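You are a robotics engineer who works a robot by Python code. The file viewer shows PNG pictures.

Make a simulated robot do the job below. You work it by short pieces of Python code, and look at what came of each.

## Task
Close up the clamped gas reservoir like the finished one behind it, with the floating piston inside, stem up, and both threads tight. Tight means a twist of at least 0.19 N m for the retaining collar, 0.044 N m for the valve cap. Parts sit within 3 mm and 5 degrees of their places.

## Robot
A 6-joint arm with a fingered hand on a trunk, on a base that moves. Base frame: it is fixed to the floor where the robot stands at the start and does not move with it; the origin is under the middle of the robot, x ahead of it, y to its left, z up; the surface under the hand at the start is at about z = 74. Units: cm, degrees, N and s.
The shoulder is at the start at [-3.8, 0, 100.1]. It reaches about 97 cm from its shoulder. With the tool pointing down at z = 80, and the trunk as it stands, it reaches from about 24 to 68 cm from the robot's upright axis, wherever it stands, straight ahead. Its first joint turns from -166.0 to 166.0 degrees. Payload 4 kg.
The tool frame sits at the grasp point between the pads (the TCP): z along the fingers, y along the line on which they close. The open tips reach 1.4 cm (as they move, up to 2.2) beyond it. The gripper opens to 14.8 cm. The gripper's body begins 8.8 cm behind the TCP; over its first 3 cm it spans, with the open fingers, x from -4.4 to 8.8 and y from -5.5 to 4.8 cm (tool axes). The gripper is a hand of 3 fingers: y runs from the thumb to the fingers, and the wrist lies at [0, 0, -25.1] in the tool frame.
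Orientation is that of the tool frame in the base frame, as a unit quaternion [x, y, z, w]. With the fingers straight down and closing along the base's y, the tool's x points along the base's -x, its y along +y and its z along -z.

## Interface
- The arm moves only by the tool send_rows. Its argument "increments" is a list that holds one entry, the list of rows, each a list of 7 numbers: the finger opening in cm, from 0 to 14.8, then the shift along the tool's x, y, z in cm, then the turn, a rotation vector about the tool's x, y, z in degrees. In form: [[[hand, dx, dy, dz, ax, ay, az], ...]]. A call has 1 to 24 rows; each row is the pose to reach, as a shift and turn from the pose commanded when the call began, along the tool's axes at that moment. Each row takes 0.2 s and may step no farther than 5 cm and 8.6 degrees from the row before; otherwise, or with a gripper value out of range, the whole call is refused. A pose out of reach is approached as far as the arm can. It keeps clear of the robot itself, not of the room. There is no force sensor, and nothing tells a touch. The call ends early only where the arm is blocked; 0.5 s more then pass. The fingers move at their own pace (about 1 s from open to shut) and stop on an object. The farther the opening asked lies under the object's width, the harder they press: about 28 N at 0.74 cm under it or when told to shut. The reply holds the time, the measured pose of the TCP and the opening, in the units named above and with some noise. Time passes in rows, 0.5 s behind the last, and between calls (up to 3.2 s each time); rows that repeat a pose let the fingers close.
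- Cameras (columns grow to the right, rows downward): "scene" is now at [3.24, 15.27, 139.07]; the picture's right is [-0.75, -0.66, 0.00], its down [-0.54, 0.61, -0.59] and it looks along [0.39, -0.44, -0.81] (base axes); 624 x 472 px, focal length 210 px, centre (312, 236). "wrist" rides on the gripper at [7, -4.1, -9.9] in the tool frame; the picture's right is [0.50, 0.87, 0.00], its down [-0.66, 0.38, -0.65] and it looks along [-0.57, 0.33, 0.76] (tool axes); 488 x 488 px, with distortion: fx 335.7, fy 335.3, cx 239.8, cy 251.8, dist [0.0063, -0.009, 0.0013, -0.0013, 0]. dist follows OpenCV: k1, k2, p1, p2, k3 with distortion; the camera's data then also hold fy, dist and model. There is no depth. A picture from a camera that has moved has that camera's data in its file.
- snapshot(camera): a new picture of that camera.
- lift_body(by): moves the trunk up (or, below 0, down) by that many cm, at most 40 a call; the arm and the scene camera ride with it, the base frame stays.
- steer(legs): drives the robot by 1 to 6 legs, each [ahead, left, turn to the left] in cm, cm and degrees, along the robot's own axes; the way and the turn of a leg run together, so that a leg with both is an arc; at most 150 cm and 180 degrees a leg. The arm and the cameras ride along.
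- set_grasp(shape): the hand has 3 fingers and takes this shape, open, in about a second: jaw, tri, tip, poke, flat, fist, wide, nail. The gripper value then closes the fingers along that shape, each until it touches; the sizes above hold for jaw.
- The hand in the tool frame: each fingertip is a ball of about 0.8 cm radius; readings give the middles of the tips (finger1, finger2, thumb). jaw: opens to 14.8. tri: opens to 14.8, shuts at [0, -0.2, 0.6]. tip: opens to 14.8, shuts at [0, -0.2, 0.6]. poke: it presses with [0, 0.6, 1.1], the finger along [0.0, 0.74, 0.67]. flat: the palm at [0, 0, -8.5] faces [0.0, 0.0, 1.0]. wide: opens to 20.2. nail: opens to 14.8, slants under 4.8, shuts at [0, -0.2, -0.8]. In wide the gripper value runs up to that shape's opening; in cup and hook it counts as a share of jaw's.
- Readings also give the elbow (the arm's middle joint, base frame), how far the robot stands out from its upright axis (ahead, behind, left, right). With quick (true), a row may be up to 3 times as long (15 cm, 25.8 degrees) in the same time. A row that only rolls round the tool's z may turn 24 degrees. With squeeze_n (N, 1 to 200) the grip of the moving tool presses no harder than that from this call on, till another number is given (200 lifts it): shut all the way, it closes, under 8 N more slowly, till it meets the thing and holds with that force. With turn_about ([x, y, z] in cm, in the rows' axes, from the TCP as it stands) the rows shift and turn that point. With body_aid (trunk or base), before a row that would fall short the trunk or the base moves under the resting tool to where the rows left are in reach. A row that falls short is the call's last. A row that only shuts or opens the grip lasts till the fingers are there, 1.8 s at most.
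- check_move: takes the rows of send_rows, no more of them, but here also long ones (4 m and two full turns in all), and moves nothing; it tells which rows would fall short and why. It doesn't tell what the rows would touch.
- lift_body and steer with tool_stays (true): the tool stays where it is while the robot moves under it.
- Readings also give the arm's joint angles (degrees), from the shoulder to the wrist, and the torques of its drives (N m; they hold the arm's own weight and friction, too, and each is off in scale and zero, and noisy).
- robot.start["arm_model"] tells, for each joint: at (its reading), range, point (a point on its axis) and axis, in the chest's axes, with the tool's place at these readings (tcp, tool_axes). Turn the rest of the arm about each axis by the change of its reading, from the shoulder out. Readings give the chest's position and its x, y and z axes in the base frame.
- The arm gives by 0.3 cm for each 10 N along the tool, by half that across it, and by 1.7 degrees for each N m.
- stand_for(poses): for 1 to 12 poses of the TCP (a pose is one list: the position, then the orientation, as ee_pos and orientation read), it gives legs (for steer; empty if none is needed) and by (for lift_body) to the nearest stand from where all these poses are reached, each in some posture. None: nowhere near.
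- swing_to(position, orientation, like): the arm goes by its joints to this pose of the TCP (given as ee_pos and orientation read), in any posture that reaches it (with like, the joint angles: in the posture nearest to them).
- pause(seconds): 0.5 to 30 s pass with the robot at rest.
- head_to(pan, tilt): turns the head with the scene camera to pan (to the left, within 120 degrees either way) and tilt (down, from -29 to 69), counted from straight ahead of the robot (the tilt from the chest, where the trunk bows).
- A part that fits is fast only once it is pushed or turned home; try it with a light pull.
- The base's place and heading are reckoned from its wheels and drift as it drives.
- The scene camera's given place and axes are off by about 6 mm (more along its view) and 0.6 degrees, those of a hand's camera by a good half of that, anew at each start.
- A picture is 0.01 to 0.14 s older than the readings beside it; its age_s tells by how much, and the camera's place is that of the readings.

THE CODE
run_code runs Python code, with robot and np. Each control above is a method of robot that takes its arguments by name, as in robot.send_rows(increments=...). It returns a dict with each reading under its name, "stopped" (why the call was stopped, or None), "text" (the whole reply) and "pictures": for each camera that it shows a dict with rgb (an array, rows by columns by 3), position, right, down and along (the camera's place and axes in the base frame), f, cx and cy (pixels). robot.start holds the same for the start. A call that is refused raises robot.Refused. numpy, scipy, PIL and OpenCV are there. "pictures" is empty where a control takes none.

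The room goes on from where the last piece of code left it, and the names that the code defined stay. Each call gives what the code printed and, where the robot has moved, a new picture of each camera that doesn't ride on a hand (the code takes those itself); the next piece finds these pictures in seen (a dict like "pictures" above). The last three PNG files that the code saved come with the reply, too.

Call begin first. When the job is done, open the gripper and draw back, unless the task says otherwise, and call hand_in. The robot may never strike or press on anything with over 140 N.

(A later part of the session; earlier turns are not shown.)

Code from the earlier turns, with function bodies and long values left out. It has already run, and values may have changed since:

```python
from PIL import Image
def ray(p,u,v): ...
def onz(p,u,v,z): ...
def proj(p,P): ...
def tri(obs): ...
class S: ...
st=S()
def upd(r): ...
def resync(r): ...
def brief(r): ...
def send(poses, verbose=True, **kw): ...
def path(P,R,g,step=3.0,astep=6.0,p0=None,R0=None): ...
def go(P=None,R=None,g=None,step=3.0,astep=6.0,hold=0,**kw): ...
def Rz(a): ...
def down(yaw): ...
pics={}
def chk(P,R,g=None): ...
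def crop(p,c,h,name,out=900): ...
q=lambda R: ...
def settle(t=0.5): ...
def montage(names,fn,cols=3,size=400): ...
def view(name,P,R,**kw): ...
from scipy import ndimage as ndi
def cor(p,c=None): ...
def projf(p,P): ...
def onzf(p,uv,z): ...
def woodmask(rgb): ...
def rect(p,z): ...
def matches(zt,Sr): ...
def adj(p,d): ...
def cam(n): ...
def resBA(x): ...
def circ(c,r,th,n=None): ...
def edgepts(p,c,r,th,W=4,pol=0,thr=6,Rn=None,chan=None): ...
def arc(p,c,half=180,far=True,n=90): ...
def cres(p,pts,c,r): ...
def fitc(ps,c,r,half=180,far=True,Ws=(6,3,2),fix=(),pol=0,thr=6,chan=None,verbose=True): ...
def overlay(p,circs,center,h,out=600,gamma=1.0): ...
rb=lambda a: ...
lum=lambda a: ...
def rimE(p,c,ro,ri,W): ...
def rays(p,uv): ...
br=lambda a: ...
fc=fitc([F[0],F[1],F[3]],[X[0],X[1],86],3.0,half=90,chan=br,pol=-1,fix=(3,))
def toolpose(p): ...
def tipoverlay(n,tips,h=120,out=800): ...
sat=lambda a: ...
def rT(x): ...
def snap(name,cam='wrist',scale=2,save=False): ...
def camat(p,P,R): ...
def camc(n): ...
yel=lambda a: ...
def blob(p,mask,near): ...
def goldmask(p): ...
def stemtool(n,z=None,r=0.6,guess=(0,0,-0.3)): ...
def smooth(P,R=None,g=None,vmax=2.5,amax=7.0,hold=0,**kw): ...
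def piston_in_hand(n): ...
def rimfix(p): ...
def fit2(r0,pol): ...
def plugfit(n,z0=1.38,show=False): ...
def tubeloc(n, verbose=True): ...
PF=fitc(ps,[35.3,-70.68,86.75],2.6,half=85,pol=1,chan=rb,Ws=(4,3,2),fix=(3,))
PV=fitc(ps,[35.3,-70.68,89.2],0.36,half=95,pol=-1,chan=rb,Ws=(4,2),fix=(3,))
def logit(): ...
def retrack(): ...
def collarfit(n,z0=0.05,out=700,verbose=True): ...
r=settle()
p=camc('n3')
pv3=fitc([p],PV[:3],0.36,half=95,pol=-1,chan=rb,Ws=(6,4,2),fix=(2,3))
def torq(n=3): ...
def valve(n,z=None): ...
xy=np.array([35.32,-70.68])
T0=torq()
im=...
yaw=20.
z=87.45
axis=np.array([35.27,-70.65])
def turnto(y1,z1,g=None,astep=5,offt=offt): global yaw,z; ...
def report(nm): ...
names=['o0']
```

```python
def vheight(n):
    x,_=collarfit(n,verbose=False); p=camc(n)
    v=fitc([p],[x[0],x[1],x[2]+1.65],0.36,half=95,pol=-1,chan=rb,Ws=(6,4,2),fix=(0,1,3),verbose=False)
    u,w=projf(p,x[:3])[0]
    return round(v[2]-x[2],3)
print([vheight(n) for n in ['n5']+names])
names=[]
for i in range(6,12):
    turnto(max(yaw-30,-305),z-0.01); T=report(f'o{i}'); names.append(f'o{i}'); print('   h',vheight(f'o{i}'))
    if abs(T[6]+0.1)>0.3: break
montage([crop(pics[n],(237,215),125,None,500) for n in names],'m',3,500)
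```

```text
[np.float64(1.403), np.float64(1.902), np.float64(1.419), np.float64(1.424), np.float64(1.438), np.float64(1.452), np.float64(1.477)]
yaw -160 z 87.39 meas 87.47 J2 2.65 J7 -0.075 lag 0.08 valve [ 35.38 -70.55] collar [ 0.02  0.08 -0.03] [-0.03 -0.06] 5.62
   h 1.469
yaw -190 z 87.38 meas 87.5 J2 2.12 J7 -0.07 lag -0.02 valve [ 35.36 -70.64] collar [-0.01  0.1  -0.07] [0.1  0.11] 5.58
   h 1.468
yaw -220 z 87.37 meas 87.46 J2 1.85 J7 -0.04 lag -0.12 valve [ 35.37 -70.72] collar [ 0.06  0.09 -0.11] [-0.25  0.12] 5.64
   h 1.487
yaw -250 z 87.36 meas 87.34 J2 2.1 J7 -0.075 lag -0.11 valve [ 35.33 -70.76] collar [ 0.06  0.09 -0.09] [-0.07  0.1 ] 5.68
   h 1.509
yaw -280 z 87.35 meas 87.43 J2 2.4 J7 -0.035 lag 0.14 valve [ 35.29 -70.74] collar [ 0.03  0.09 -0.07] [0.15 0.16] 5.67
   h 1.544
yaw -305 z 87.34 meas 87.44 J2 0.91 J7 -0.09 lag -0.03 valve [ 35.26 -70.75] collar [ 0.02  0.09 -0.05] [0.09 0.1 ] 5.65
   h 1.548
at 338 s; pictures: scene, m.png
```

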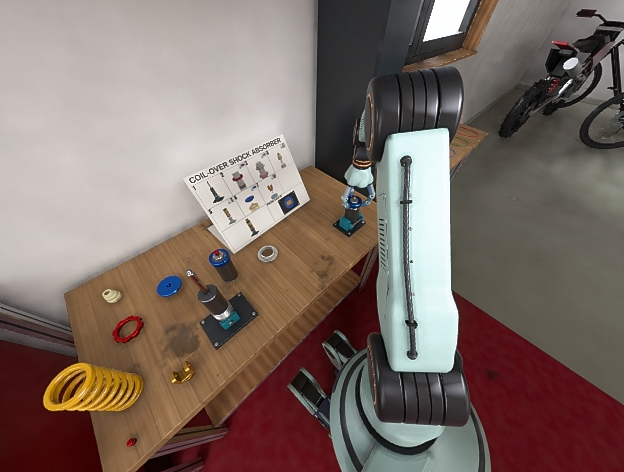

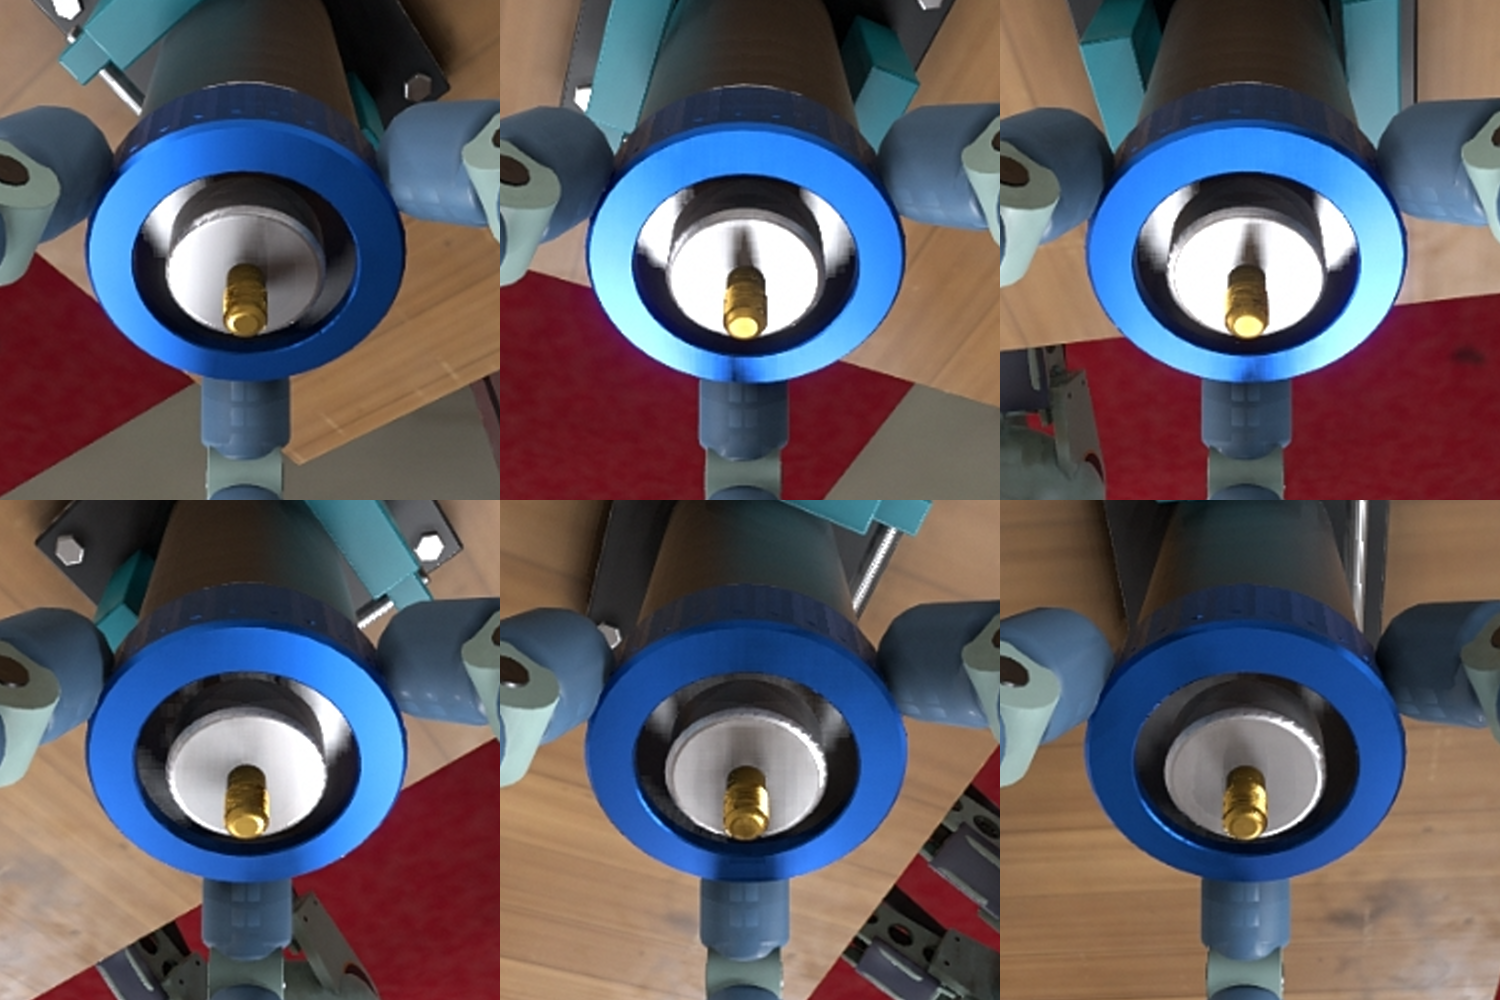

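```python
def stroke(z0,g=5.45,gopen=7.6,stepdeg=30,tag='r',lim=0.2,y0=20):
    global yaw,z
    go(g=gopen,hold=2,verbose=False)
    turnto(y0,z0,astep=8)
    go(g=g,hold=3,verbose=False)
    b=report(tag+'0')[6]; print('   h',vheight(tag+'0'))
    i=0
    while yaw>-305:
        i+=1; y1=max(yaw-stepdeg,-305); turnto(y1,z-0.155*(yaw-y1)/360); T=report(f'{tag}{i}'); print('   h',vheight(f'{tag}{i}'))
        if T[6]+0.1>lim or T[6]+0.1<-lim: return True,i
    return False,i
done,i=stroke(87.40,stepdeg=25)
montage([crop(pics[n],(237,215),125,None,600) for n in ['r0',f'r{i}']],'m',2,600)
```

```text
yaw 20 z 87.4 meas 87.48 J2 -0.25 J7 -0.06 lag 0.3 valve [ 35.31 -70.65] collar [-0.04  0.08 -0.08] [-0.1   0.26] 5.72
   h 1.543
yaw -5 z 87.39 meas 87.46 J2 0.31 J7 -0.07 lag -0.3 valve [ 35.31 -70.65] collar [-0.05  0.1  -0.07] [0.06 0.13] 5.71
   h 1.559
yaw -30 z 87.38 meas 87.45 J2 -0.01 J7 -0.06 lag 0.38 valve [ 35.27 -70.65] collar [-0.01  0.09 -0.07] [-0.07 -0.08] 5.71
   h 1.577
yaw -55 z 87.37 meas 87.44 J2 0.3 J7 -0.055 lag 0.03 valve [ 35.3  -70.67] collar [-0.03  0.09 -0.07] [ 0.02 -0.04] 5.72
   h 1.594
yaw -80 z 87.36 meas 87.44 J2 0.36 J7 -0.06 lag -0.14 valve [ 35.25 -70.66] collar [-0.02  0.06 -0.06] [-0.01  0.07] 5.72
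   h 1.605
yaw -105 z 87.35 meas 87.38 J2 0.93 J7 -0.05 lag 0.27 valve [ 35.29 -70.7 ] collar [-0.05  0.1  -0.08] [0.27 0.22] 5.7
   h 1.603
yaw -130 z 87.34 meas 87.37 J2 0.8 J7 -0.08 lag -0.05 valve [ 35.28 -70.66] collar [-0.02  0.08 -0.07] [0.18 0.03] 5.7
   h 1.618
yaw -155 z 87.32 meas 87.36 J2 1.04 J7 -0.105 lag 0.29 valve [ 35.28 -70.66] collar [-0.02  0.08 -0.07] [ 0.16 -0.08] 5.7
   h 1.626
yaw -180 z 87.31 meas 87.34 J2 0.79 J7 -0.075 lag 0.34 valve [ 35.29 -70.62] collar [ 0.    0.04 -0.11] [0.58 0.44] 5.74
   h 1.599
yaw -205 z 87.3 meas 87.16 J2 0.02 J7 -0.095 lag 0.07 valve [ 35.25 -70.59] collar [-0.02  0.03 -0.13] [-0.26  0.07] 5.74
   h 1.623
yaw -230 z 87.29 meas 87.15 J2 0.6 J7 -0.05 lag -0.05 valve [ 35.31 -70.66] collar [ 0.01  0.05 -0.11] [-0.57  0.32] 5.74
   h 1.622
yaw -255 z 87.28 meas 87.14 J2 -0.08 J7 -0.065 lag 0.21 valve [ 35.3  -70.65] collar [-0.01  0.06 -0.07] [0.13 0.06] 5.74
   h 1.664
yaw -280 z 87.27 meas 87.26 J2 0.19 J7 -0.02 lag 0.14 valve [ 35.31 -70.67] collar [-0.    0.06 -0.07] [0.21 0.22] 5.74
   h 1.673
yaw -305 z 87.26 meas 87.25 J2 -0.37 J7 -0.075 lag -0.03 valve [ 35.3  -70.69] collar [ 0.01  0.04 -0.08] [-0.09  0.09] 5.73
   h 1.693
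at 381 s; pictures: scene, m.png
```

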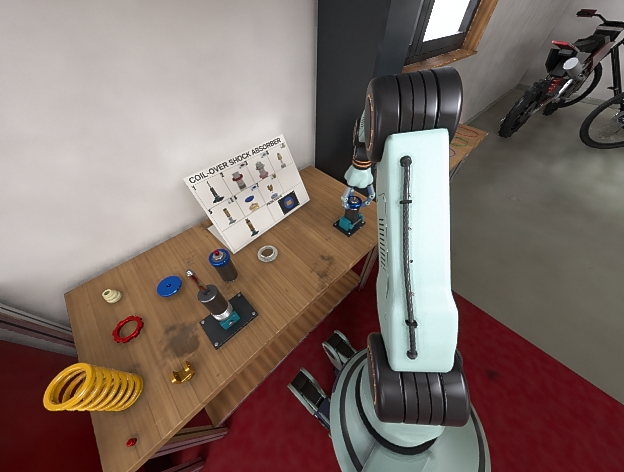

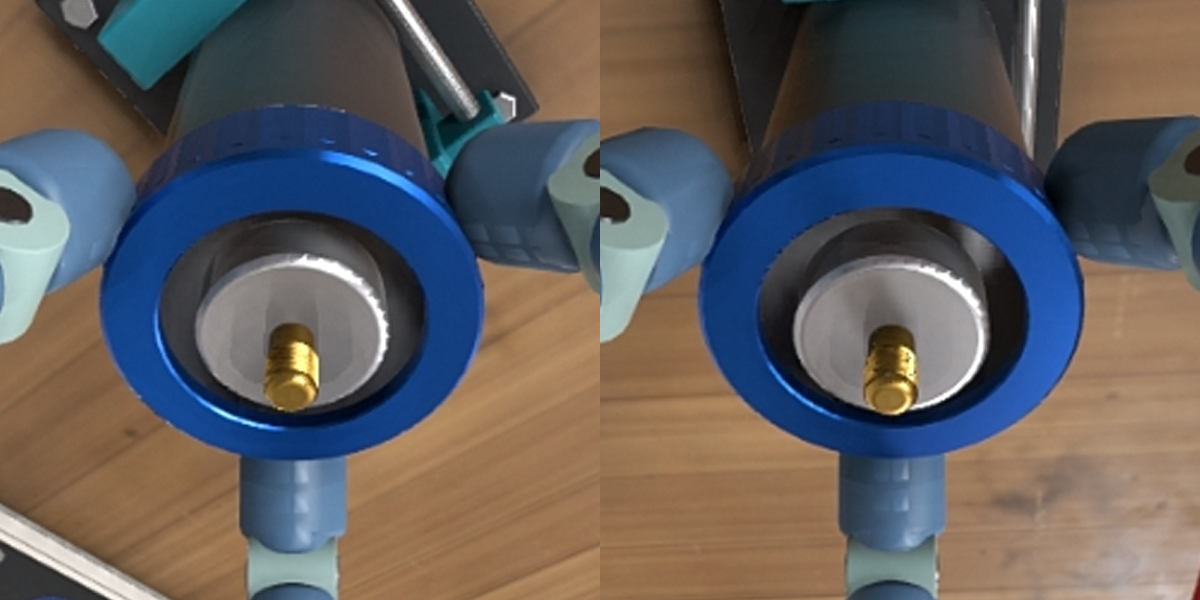

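```python
done,i=stroke(87.25,stepdeg=20,tag='rb')
montage([crop(pics[n],(237,215),125,None,600) for n in ['rb0',f'rb{i}']],'m',2,600)
```

```text
yaw 20 z 87.25 meas 87.24 J2 -0.15 J7 -0.07 lag 0.19 valve [ 35.26 -70.7 ] collar [ 0.    0.07 -0.07] [0.13 0.16] 5.71
   h 1.676
yaw 0 z 87.24 meas 87.23 J2 0.28 J7 -0.055 lag -0.11 valve [ 35.25 -70.7 ] collar [-0.02  0.05 -0.06] [ 0.04 -0.23] 5.73
   h 1.687
yaw -20 z 87.23 meas 87.2 J2 2.43 J7 -0.035 lag 0.04 valve [ 35.26 -70.7 ] collar [-0.02  0.05 -0.08] [ 0.13 -0.21] 5.7
   h 1.698
yaw -40 z 87.22 meas 87.25 J2 0.87 J7 -0.045 lag 0.24 valve [ 35.26 -70.68] collar [-0.04  0.08 -0.06] [ 0.07 -0.09] 5.7
   h 1.712
yaw -60 z 87.22 meas 87.25 J2 0.12 J7 -0.01 lag 0.0 valve [ 35.22 -70.66] collar [-0.02  0.06 -0.06] [ 0.11 -0.13] 5.7
   h 1.714
yaw -80 z 87.21 meas 87.24 J2 0.19 J7 -0.085 lag 0.18 valve [ 35.22 -70.65] collar [-0.03  0.06 -0.06] [ 0.02 -0.13] 5.7
   h 1.727
yaw -100 z 87.2 meas 87.23 J2 0.22 J7 -0.11 lag -0.02 valve [ 35.23 -70.64] collar [-0.03  0.05 -0.06] [-0.01 -0.09] 5.7
   h 1.744
yaw -120 z 87.19 meas 87.22 J2 0.0 J7 -0.085 lag 0.16 valve [ 35.24 -70.79] collar [-0.04  0.06 -0.06] [-0.13 -0.1 ] 5.7
   h 1.912
yaw -140 z 87.18 meas 87.21 J2 0.61 J7 -0.03 lag 0.01 valve [ 35.28 -70.65] collar [-0.04  0.08 -0.06] [-0.11 -0.09] 5.7
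   h 1.754
yaw -160 z 87.17 meas 87.12 J2 0.79 J7 -0.105 lag 0.08 valve [ 35.25 -70.62] collar [-0.04  0.06 -0.08] [0.02 0.02] 5.7
   h 1.741
yaw -180 z 87.16 meas 87.12 J2 0.03 J7 -0.06 lag -0.11 valve [ 35.14 -70.8 ] collar [-0.04  0.06 -0.09] [0.42 0.57] 5.7
   h 1.738
yaw -200 z 87.16 meas 87.11 J2 0.11 J7 -0.035 lag -0.42 valve [ 35.28 -70.6 ] collar [-0.03  0.04 -0.11] [-0.26  0.27] 5.73
   h 1.91
yaw -220 z 87.15 meas 87.11 J2 -0.4 J7 -0.06 lag -0.27 valve [ 35.18 -70.56] collar [-0.02  0.06 -0.1 ] [-0.63  0.22] 5.72
   h 1.794
yaw -240 z 87.14 meas 87.09 J2 -0.37 J7 -0.07 lag 0.0 valve [ 35.27 -70.65] collar [-0.02  0.09 -0.1 ] [-0.52  0.03] 5.69
   h 1.774
yaw -260 z 87.13 meas 87.08 J2 -0.22 J7 -0.065 lag 0.18 valve [ 35.3  -70.67] collar [-0.01  0.07 -0.07] [ 0.32 -0.18] 5.75
   h 1.807
yaw -280 z 87.12 meas 87.08 J2 -0.13 J7 -0.05 lag -0.02 valve [ 35.32 -70.68] collar [-0.02  0.06 -0.05] [0.12 0.03] 5.7
   h 1.812
yaw -300 z 87.11 meas 87.03 J2 2.08 J7 -0.05 lag 0.1 valve [ 35.33 -70.63] collar [-0.05  0.04 -0.08] [0.08 0.27] 5.7
   h 1.843
yaw -305 z 87.11 meas 87.01 J2 0.97 J7 -0.025 lag -0.03 valve [ 35.34 -70.63] collar [-0.05  0.04 -0.08] [0.13 0.25] 5.82
   h 1.852
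at 430 s; pictures: scene, m.png
```

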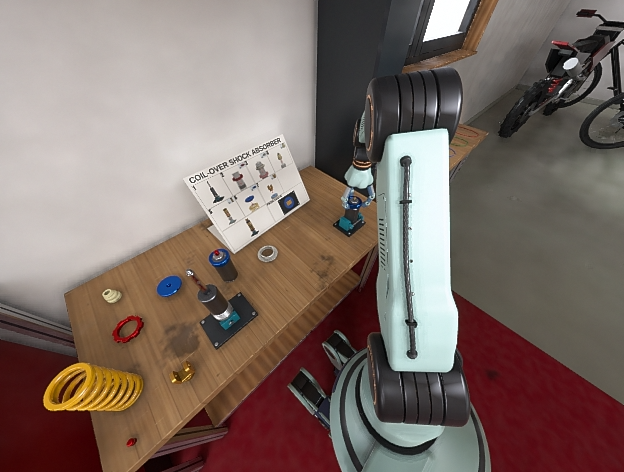

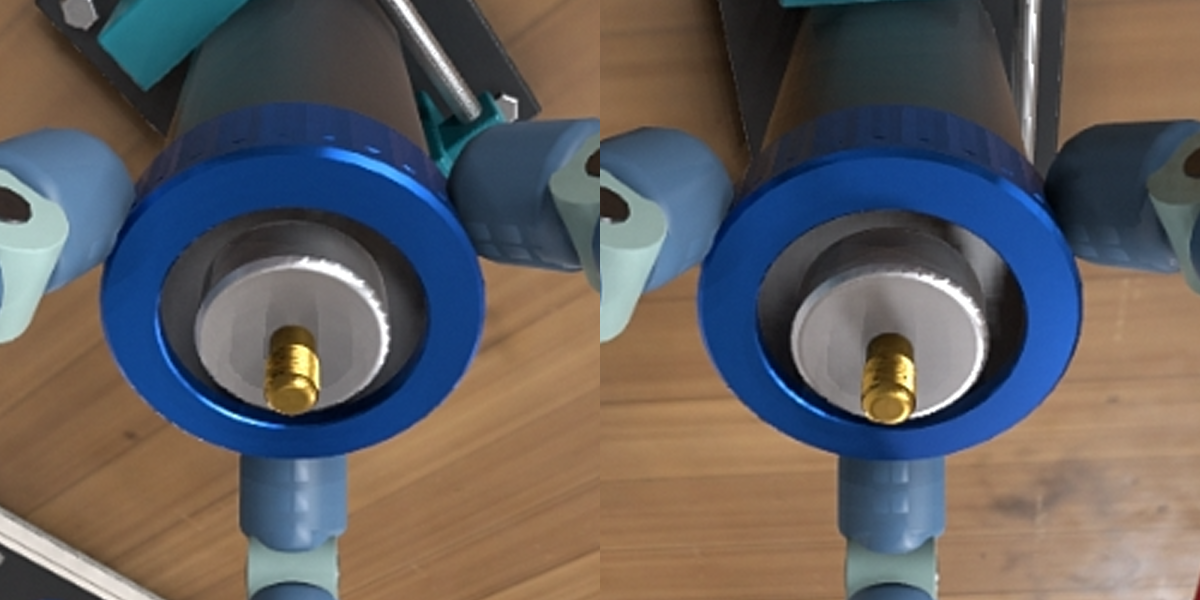

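```python
done,i=stroke(87.10,stepdeg=15,tag='rc')
print(done,i)
montage([crop(pics[n],(237,215),125,None,600) for n in ['rc0',f'rc{max(i-2,0)}',f'rc{max(i-1,0)}',f'rc{i}']],'m',2,600)
```

```text
yaw 20 z 87.1 meas 87.11 J2 -1.0 J7 -0.045 lag 0.3 valve [ 35.31 -70.63] collar [-0.02  0.08 -0.14] [ 0.22 -0.02] 5.69
   h 1.824
yaw 5 z 87.09 meas 87.09 J2 -0.29 J7 -0.03 lag -0.39 valve [ 35.34 -70.63] collar [-0.04  0.08 -0.14] [ 0.18 -0.14] 5.69
   h 1.838
yaw -10 z 87.09 meas 87.09 J2 -0.3 J7 -0.11 lag 0.1 valve [ 35.33 -70.67] collar [-0.05  0.06 -0.13] [ 0.2  -0.27] 5.7
   h 1.843
yaw -25 z 87.08 meas 87.07 J2 -0.02 J7 -0.11 lag 0.07 valve [ 35.33 -70.71] collar [-0.05  0.04 -0.14] [ 0.1  -0.15] 5.72
   h 1.844
yaw -40 z 87.07 meas 87.06 J2 0.07 J7 -0.1 lag 0.13 valve [ 35.31 -70.72] collar [-0.04  0.05 -0.14] [-0.01 -0.19] 5.72
   h 1.853
yaw -55 z 87.07 meas 87.06 J2 -0.23 J7 -0.035 lag 0.18 valve [ 35.28 -70.68] collar [-0.    0.06 -0.14] [-0.15 -0.3 ] 5.72
   h 1.859
yaw -70 z 87.06 meas 87.02 J2 -0.91 J7 -0.105 lag -0.2 valve [ 35.2  -70.69] collar [ 0.01 -0.   -0.13] [ 0.15 -0.06] 5.68
   h 1.87
yaw -85 z 87.05 meas 87.0 J2 0.52 J7 -0.08 lag 0.06 valve [ 35.22 -70.7 ] collar [-0.03  0.01 -0.14] [ 0.21 -0.22] 5.72
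   h 1.868
yaw -100 z 87.05 meas 87.04 J2 0.46 J7 -0.04 lag -0.18 valve [ 35.21 -70.72] collar [-0.04  0.03 -0.14] [ 0.19 -0.17] 5.7
   h 1.887
yaw -115 z 87.04 meas 87.04 J2 -0.2 J7 -0.04 lag -0.25 valve [ 35.21 -70.7 ] collar [-0.04  0.02 -0.14] [ 0.07 -0.25] 5.7
   h 1.903
yaw -130 z 87.04 meas 87.03 J2 0.62 J7 -0.055 lag -0.05 valve [ 35.23 -70.7 ] collar [-0.03  0.05 -0.14] [ 0.1  -0.03] 5.7
   h 1.909
yaw -145 z 87.03 meas 87.03 J2 0.14 J7 -0.09 lag -0.02 valve [ 35.22 -70.67] collar [-0.03  0.04 -0.13] [-0.21 -0.22] 5.67
   h 1.913
yaw -160 z 87.02 meas 87.01 J2 0.64 J7 -0.08 lag -0.04 valve [ 35.22 -70.64] collar [-0.02  0.02 -0.15] [-0.    0.02] 5.73
   h 1.893
yaw -175 z 87.02 meas 86.92 J2 2.26 J7 -0.065 lag -0.16 valve [ 35.2  -70.63] collar [-0.01  0.03 -0.2 ] [0.36 0.47] 5.7
   h 1.893
yaw -190 z 87.01 meas 86.95 J2 0.39 J7 -0.09 lag -0.02 valve [ 35.23 -70.6 ] collar [-0.02  0.01 -0.16] [0.17 0.5 ] 5.68
   h 1.901
yaw -205 z 87.0 meas 86.94 J2 0.22 J7 -0.08 lag -0.04 valve [ 35.24 -70.58] collar [-0.01  0.01 -0.19] [-0.19  0.17] 5.68
   h 1.901
yaw -220 z 87.0 meas 86.92 J2 -0.52 J7 -0.09 lag -0.12 valve [ 35.25 -70.6 ] collar [ 0.    0.04 -0.19] [-0.45  0.41] 5.7
   h 1.911
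yaw -235 z 86.99 meas 87.06 J2 -0.06 J7 -0.04 lag 0.18 valve [ 35.22 -70.65] collar [ 0.01  0.09 -0.18] [-0.5   0.33] 5.69
   h 1.911
yaw -250 z 86.98 meas 87.01 J2 1.99 J7 -0.09 lag -0.36 valve [ 35.25 -70.58] collar [-0.    0.04 -0.2 ] [-0.08  0.34] 5.74
   h 1.94
yaw -265 z 86.98 meas 87.04 J2 0.3 J7 -0.08 lag 0.06 valve [ 35.28 -70.61] collar [-0.01  0.06 -0.14] [ 0.55 -0.02] 5.72
   h 1.948
yaw -280 z 86.97 meas 86.85 J2 -0.74 J7 -0.04 lag 0.14 valve [ 35.23 -70.59] collar [-0.04  0.12 -0.14] [0.3  0.05] 5.7
   h 1.948
yaw -295 z 86.96 meas 87.02 J2 -0.77 J7 -0.065 lag 0.0 valve [ 35.31 -70.58] collar [-0.03  0.05 -0.17] [0.17 0.08] 5.74
   h 1.962
yaw -305 z 86.96 meas 87.05 J2 0.19 J7 -0.07 lag 0.23 valve [ 35.29 -70.6 ] collar [-0.03  0.08 -0.14] [0.15 0.17] 5.7
   h 1.966
False 22
at 486 s; pictures: scene, m.png
```

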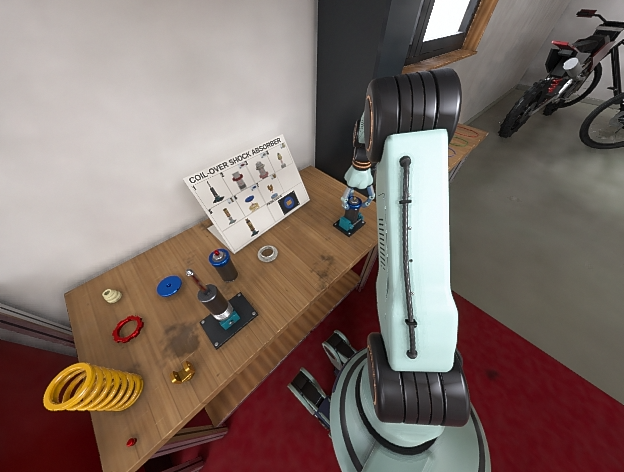

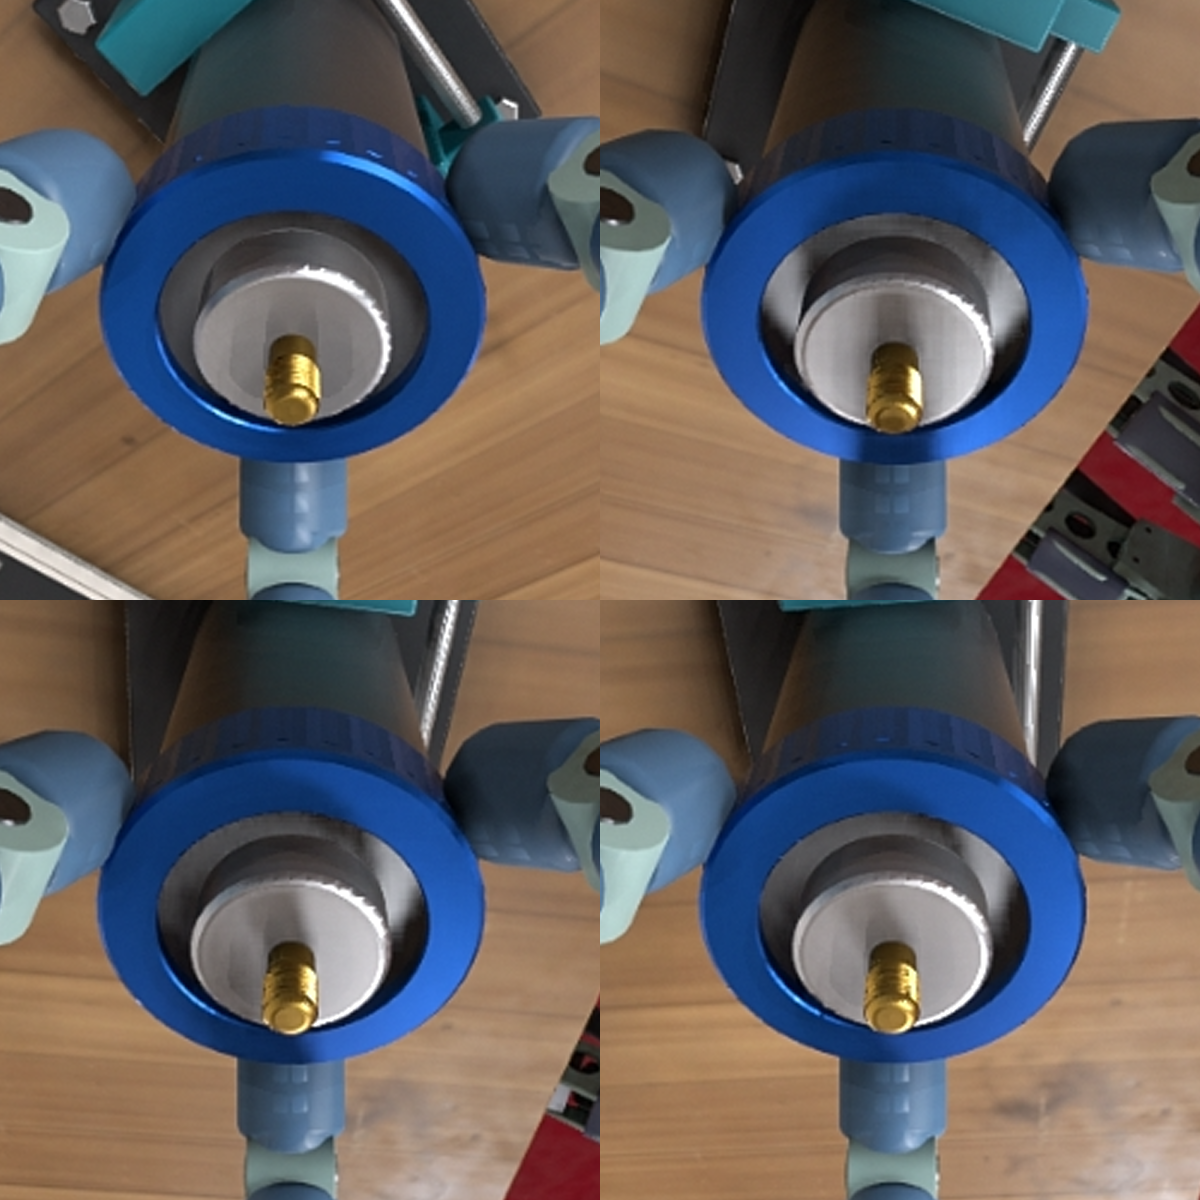

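```python
done,i=stroke(87.02,stepdeg=15,tag='rd')
print(done,i)
montage([crop(pics[n],(237,215),125,None,600) for n in ['rd0',f'rd{max(i-2,0)}',f'rd{max(i-1,0)}',f'rd{i}']],'m',2,600)
```

```text
yaw 20 z 87.02 meas 86.85 J2 -0.47 J7 -0.05 lag 0.3 valve [ 35.34 -70.56] collar [-0.02  0.09 -0.18] [ 0.22 -0.08] 5.69
   h 1.936
yaw 5 z 87.01 meas 86.94 J2 -0.17 J7 -0.065 lag -0.04 valve [ 35.35 -70.63] collar [-0.02  0.05 -0.17] [ 0.19 -0.18] 5.72
   h 1.934
yaw -10 z 87.01 meas 86.94 J2 -0.25 J7 -0.085 lag -0.02 valve [ 35.36 -70.65] collar [-0.03  0.06 -0.16] [ 0.15 -0.32] 5.72
   h 1.936
yaw -25 z 87.0 meas 86.91 J2 -2.19 J7 -0.075 lag 0.07 valve [ 35.33 -70.63] collar [-0.    0.1  -0.13] [ 0.04 -0.19] 5.71
   h 1.952
yaw -40 z 86.99 meas 86.91 J2 -2.61 J7 -0.075 lag -0.12 valve [ 35.31 -70.63] collar [ 0.01  0.1  -0.13] [-0.23 -0.22] 5.72
   h 1.957
yaw -55 z 86.99 meas 86.91 J2 -1.81 J7 -0.065 lag 0.03 valve [ 35.33 -70.68] collar [-0.01  0.1  -0.13] [-0.09  0.06] 5.72
   h 1.976
yaw -70 z 86.98 meas 86.88 J2 -0.83 J7 -0.015 lag -0.11 valve [ 35.31 -70.69] collar [ 0.01  0.07 -0.15] [ 0.   -0.13] 5.72
   h 1.981
yaw -85 z 86.97 meas 86.88 J2 -0.66 J7 -0.075 lag -0.11 valve [ 35.31 -70.69] collar [ 0.02  0.07 -0.15] [-0.2  0. ] 5.75
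   h 1.99
yaw -100 z 86.97 meas 86.86 J2 -0.5 J7 -0.02 lag -0.02 valve [ 35.27 -70.68] collar [ 0.04  0.04 -0.16] [-0.02  0.02] 5.72
   h 2.001
yaw -115 z 86.96 meas 86.99 J2 -1.7 J7 0.195 lag -0.5 valve [ 35.23 -70.64] collar [ 0.05  0.01 -0.14] [ 0.05 -0.07] 5.7
   h 2.01
True 9
at 518 s; pictures: scene, m.png
```

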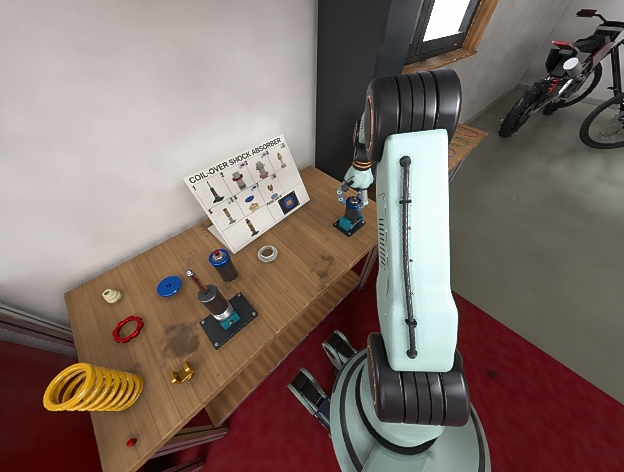

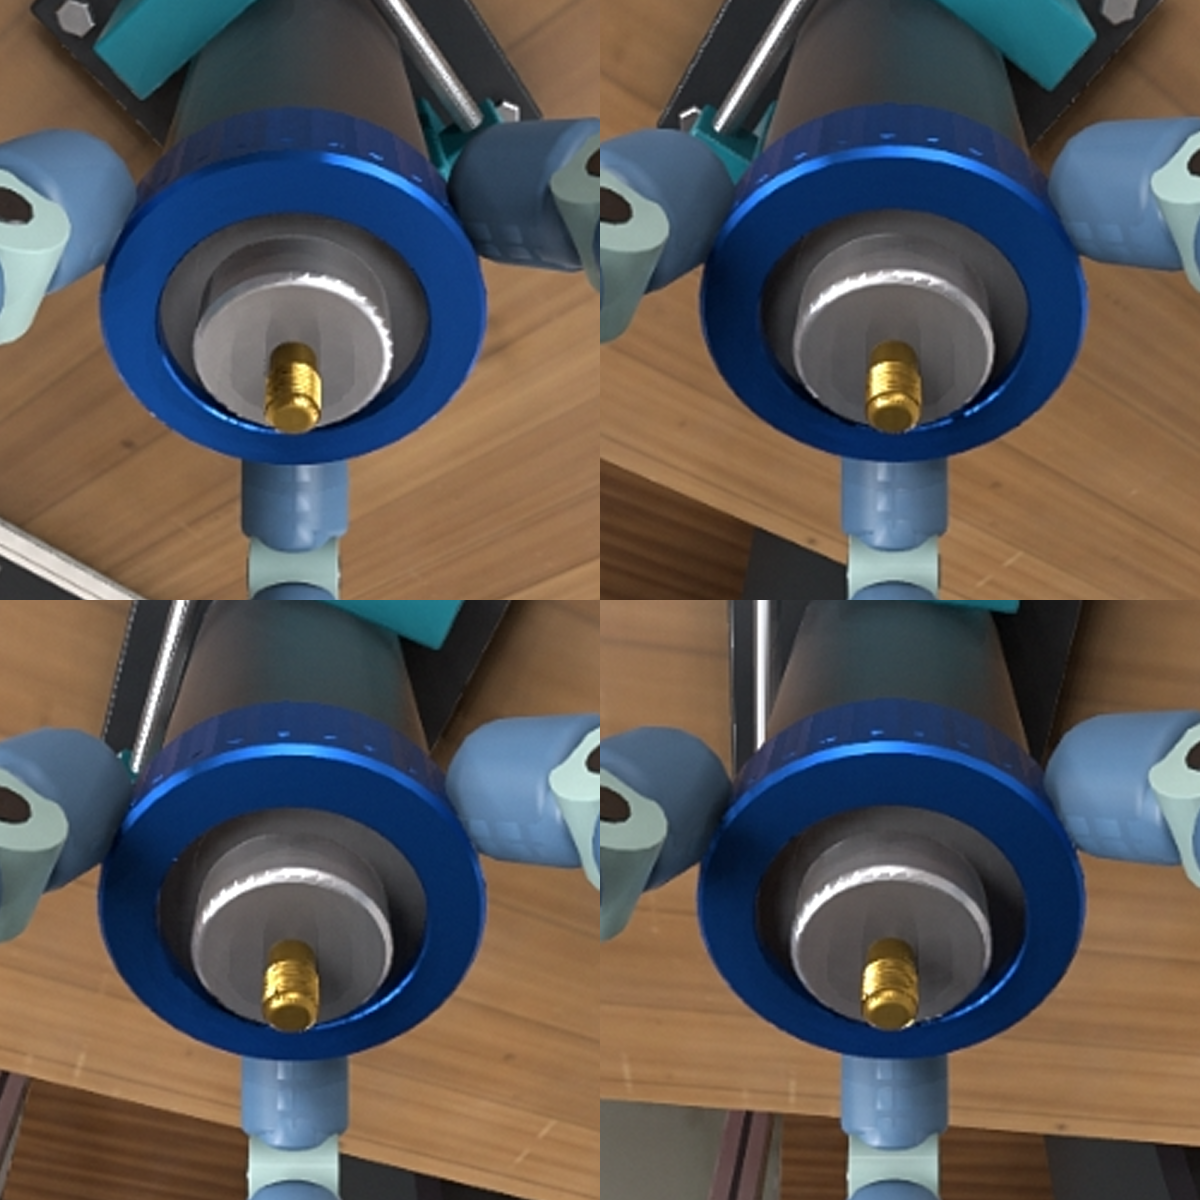

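```python
def knurl(n):
    x,_=collarfit(n,verbose=False); p=camc(n); a=arc(p,x[:3],0)[0]+np.pi
    th=a+np.radians(np.arange(-40,40,0.25)); rows=[]
    for dz in np.arange(0.15,1.3,0.03):
        uv=projf(p,circ(x[:3]-[0,0,dz],3.0,th)); rows.append(ndi.map_coordinates(p['rgb'].astype(float).mean(2),[uv[:,1],uv[:,0]],order=3))
    return np.array(rows)
print('hold',torq(8)[6]); snap('re0'); K=[knurl('rd8'),knurl('rd9'),knurl('re0')]
for i in range(1,6):
    turnto(yaw-2,z); T=torq(6); snap(f're{i}'); K.append(knurl(f're{i}'))
    print(yaw,round(T[6],3),round(T[1]-T0[1],2),(st.R.inv()*st.mR).as_rotvec(degrees=True),st.last['fingertips'])
    if T[6]+0.07>0.40: break
im=np.vstack([np.vstack([(k-ndi.gaussian_filter1d(k,25,axis=1))*12+128,np.zeros((3,k.shape[1]))]) for k in K])
Image.fromarray(np.clip(im,0,255).astype(np.uint8)).resize((im.shape[1]*3,im.shape[0]*3)).save('m.png')
```

```text
hold 0.1275
-117 0.152 -0.4 [ 0.1   0.06 -0.6 ] [[3.19, 1.71, 0.5], [-3.03, 1.68, 0.5], [-0.01, -3.62, 0.53]]
-119 0.188 -2.14 [ 0.06 -0.1  -0.59] [[3.14, 1.74, 0.48], [-3.03, 1.68, 0.5], [-0.02, -3.61, 0.54]]
-121 0.198 -1.81 [ 0.06 -0.1  -0.75] [[3.19, 1.68, 0.48], [-3.03, 1.68, 0.5], [0.02, -3.63, 0.49]]
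-123 0.252 -0.48 [-0.05  0.1  -0.74] [[3.09, 1.77, 0.42], [-3.03, 1.68, 0.5], [0.02, -3.63, 0.49]]
-125 0.215 -1.4 [ 0.15 -0.05 -0.79] [[3.09, 1.77, 0.42], [-3.03, 1.68, 0.5], [0.02, -3.63, 0.49]]
at 540 s; pictures: scene, m.png
```

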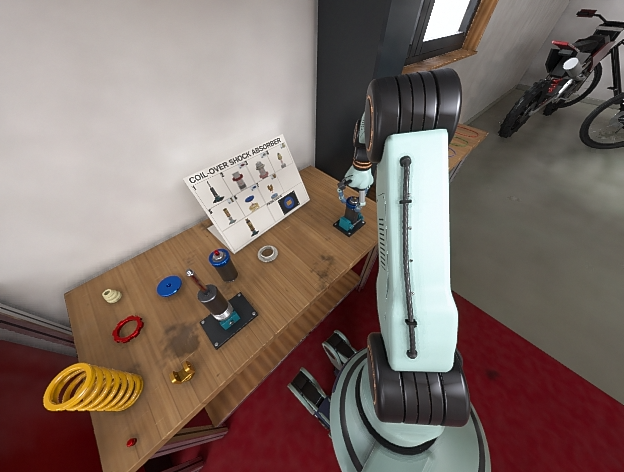

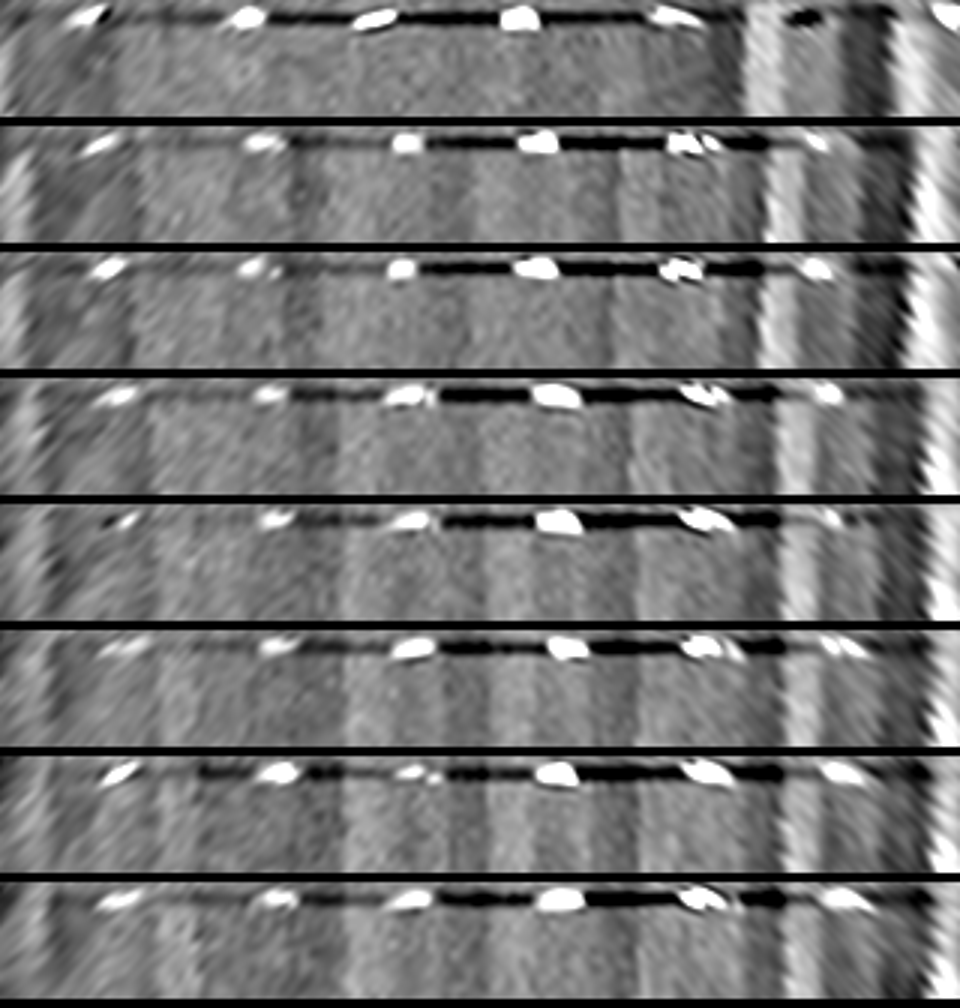

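```python
K=[knurl('re5')]
for i in range(6,10):
    r=turnto(yaw-2,z); t0=r['joint torques'][6]; T=torq(6); snap(f're{i}'); K.append(knurl(f're{i}'))
    print(yaw,t0,round(T[6],3),round(T[1]-T0[1],2),(st.R.inv()*st.mR).as_rotvec(degrees=True),st.last['fingertips'])
    if T[6]+0.065>0.35: break
go(g=7.6,hold=2); print('released',torq(8)[6]); snap('rf'); K.append(knurl('rf')); print(vheight('rf'))
im=np.vstack([np.vstack([(k-ndi.gaussian_filter1d(k,25,axis=1))*12+128,np.zeros((3,k.shape[1]))]) for k in K])
Image.fromarray(np.clip(im,0,255).astype(np.uint8)).resize((im.shape[1]*3,im.shape[0]*3)).save('m.png')
```

```text
-127 0.23 0.233 -1.5 [ 0.1   0.05 -0.49] [[3.2, 1.65, 0.42], [-3.03, 1.68, 0.5], [0.02, -3.63, 0.49]]
-129 0.26 0.273 -0.22 [ 0.1   0.05 -0.7 ] [[3.2, 1.65, 0.42], [-3.03, 1.68, 0.5], [0.02, -3.63, 0.49]]
-131 0.35 0.407 -1.86 [ 0.15 -0.06 -1.05] [[3.11, 1.79, 0.56], [-3.04, 1.69, 0.53], [0.02, -3.63, 0.49]]
t 552.1 pos [35.2, -70.85, 86.95] err [ 0.   -0.2  -0.01] rerr [ 0.15 -0.06 -0.18] grip 7.61 stopped None
released -0.0875
2.014
at 556 s; pictures: scene, m.png
```

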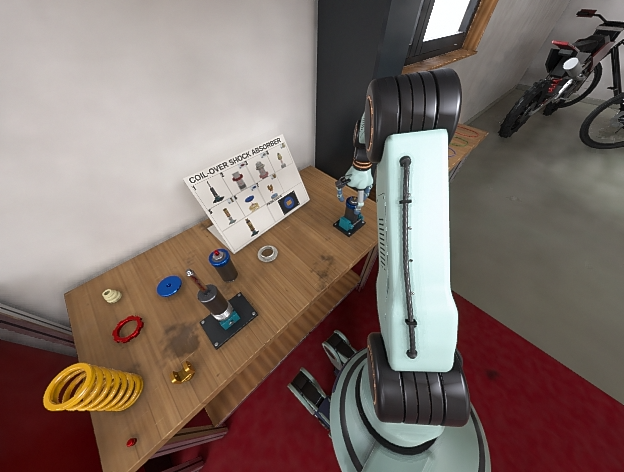

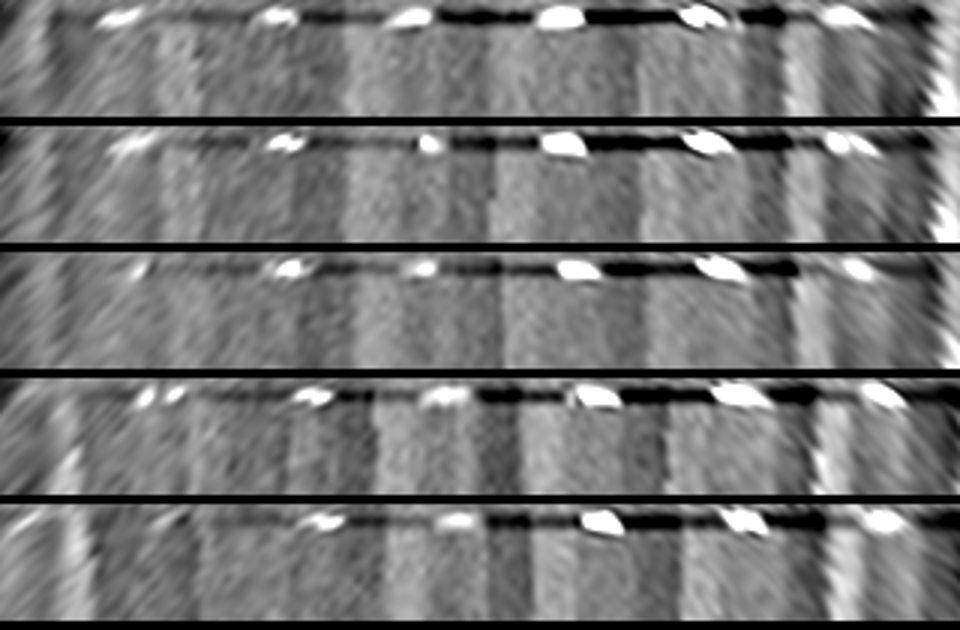

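```python
go([35.28,-70.66,95],step=2,verbose=False)
go(R=down(-60),g=4,astep=8,verbose=False)
go([26.5,-26,96],verbose=False)
go([26.5,-3,96],verbose=False)
names=[]
view('x0',[28.4,15,96],down(-60))
view('x1',[28.4,15,94],down(22))
view('x2',[28.4,15,86],down(22)); print(st.last['joint angles'])
def redmask(p):
    a=p['rgb'].astype(int); return (a[...,0]>70)&(a[...,1]<0.3*a[...,0])&(a[...,2]<0.35*a[...,0])
ims=[overlay(camc(n),[],[28.4,15.06,74.8],25,500) for n in names]
montage(names+ims,'m',3,500)
```

```text
[-56.5, 29.7, 0.0, 89.7, -11.3, 55.0, -49.0]
at 572 s; pictures: scene, m.png
```

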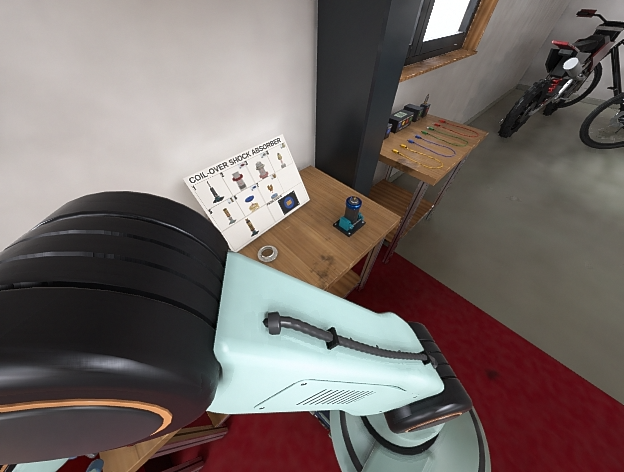

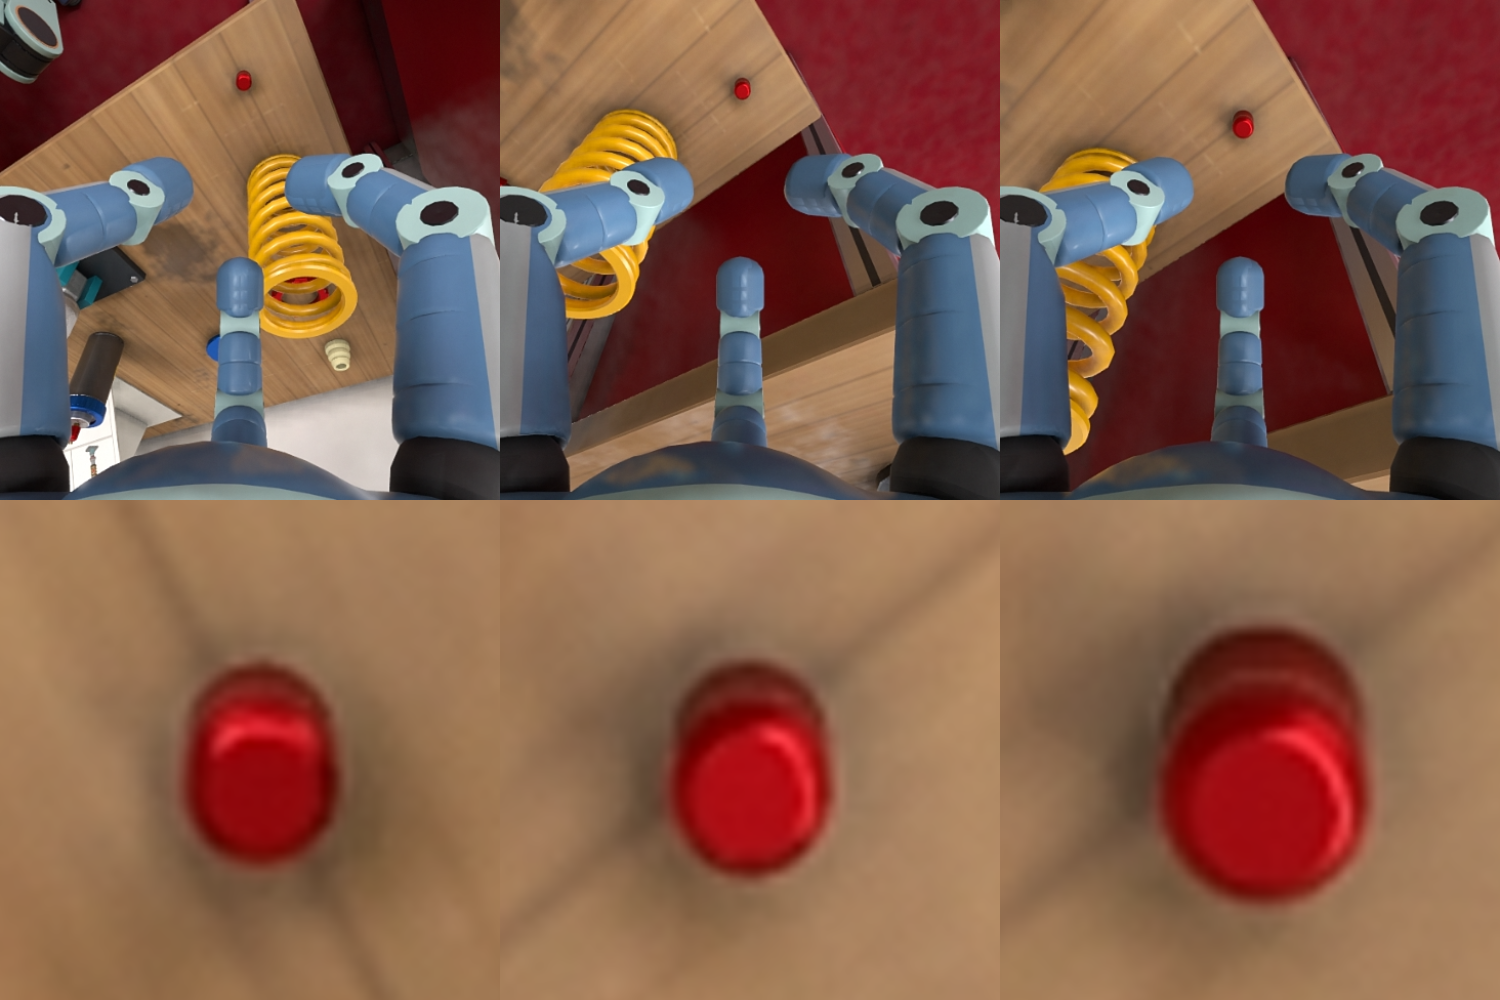

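```python
view('x3',[28.4,15.05,79],down(22)); brief(st.last)
red=lambda a:(a[...,0]-1.6*a[...,1])
ps=[camc(n) for n in ['x0','x1','x2','x3']]
ct=fitc(ps,[28.45,15.1,75.45],0.62,half=90,pol=-1,chan=red,Ws=(6,3,2))
cbm=fitc(ps,[ct[0],ct[1],74.1],0.62,half=70,far=False,pol=-1,chan=red,Ws=(4,3,2),thr=2,fix=(0,1))
p=ps[-1]
ct1=fitc([p],ct[:3],ct[3],half=90,pol=-1,chan=red,Ws=(4,3,2),fix=(2,))
cb1=fitc([p],[ct1[0],ct1[1],74.1],0.62,half=70,far=False,pol=-1,chan=red,Ws=(4,3,2),thr=2,fix=(0,1))
fr=[cam(n) for n in ['f0','f1']]
fcap=fitc(fr,[fc[0],fc[1],88.2],0.62,half=90,pol=-1,chan=red,Ws=(4,3,2)); print('finished cap top - collar top',fcap[2]-fc[2])
montage([overlay(p,[ct1,cb1],ct[:3]-[0,0,0.6],35,700),'x3'],'m',2,700)
```

```text
t 574.0 pos [28.43, 14.83, 78.73] err [ 0.03 -0.22 -0.27] rerr [-0.16  0.2   0.32] grip 4.17 stopped None
circle [28.4, 15.146, 75.491, 0.652] n 360 mad px 0.35
circle [28.4, 15.146, 74.179, 0.606] n 360 mad px 0.4
circle [28.406, 15.163, 75.491, 0.639] n 90 mad px 0.11
circle [28.406, 15.163, 74.267, 0.654] n 90 mad px 0.08
circle [49.717, -22.188, 88.486, 0.537] n 180 mad px 0.1
finished cap top - collar top 2.689119306752886
at 574 s; pictures: scene, m.png
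```

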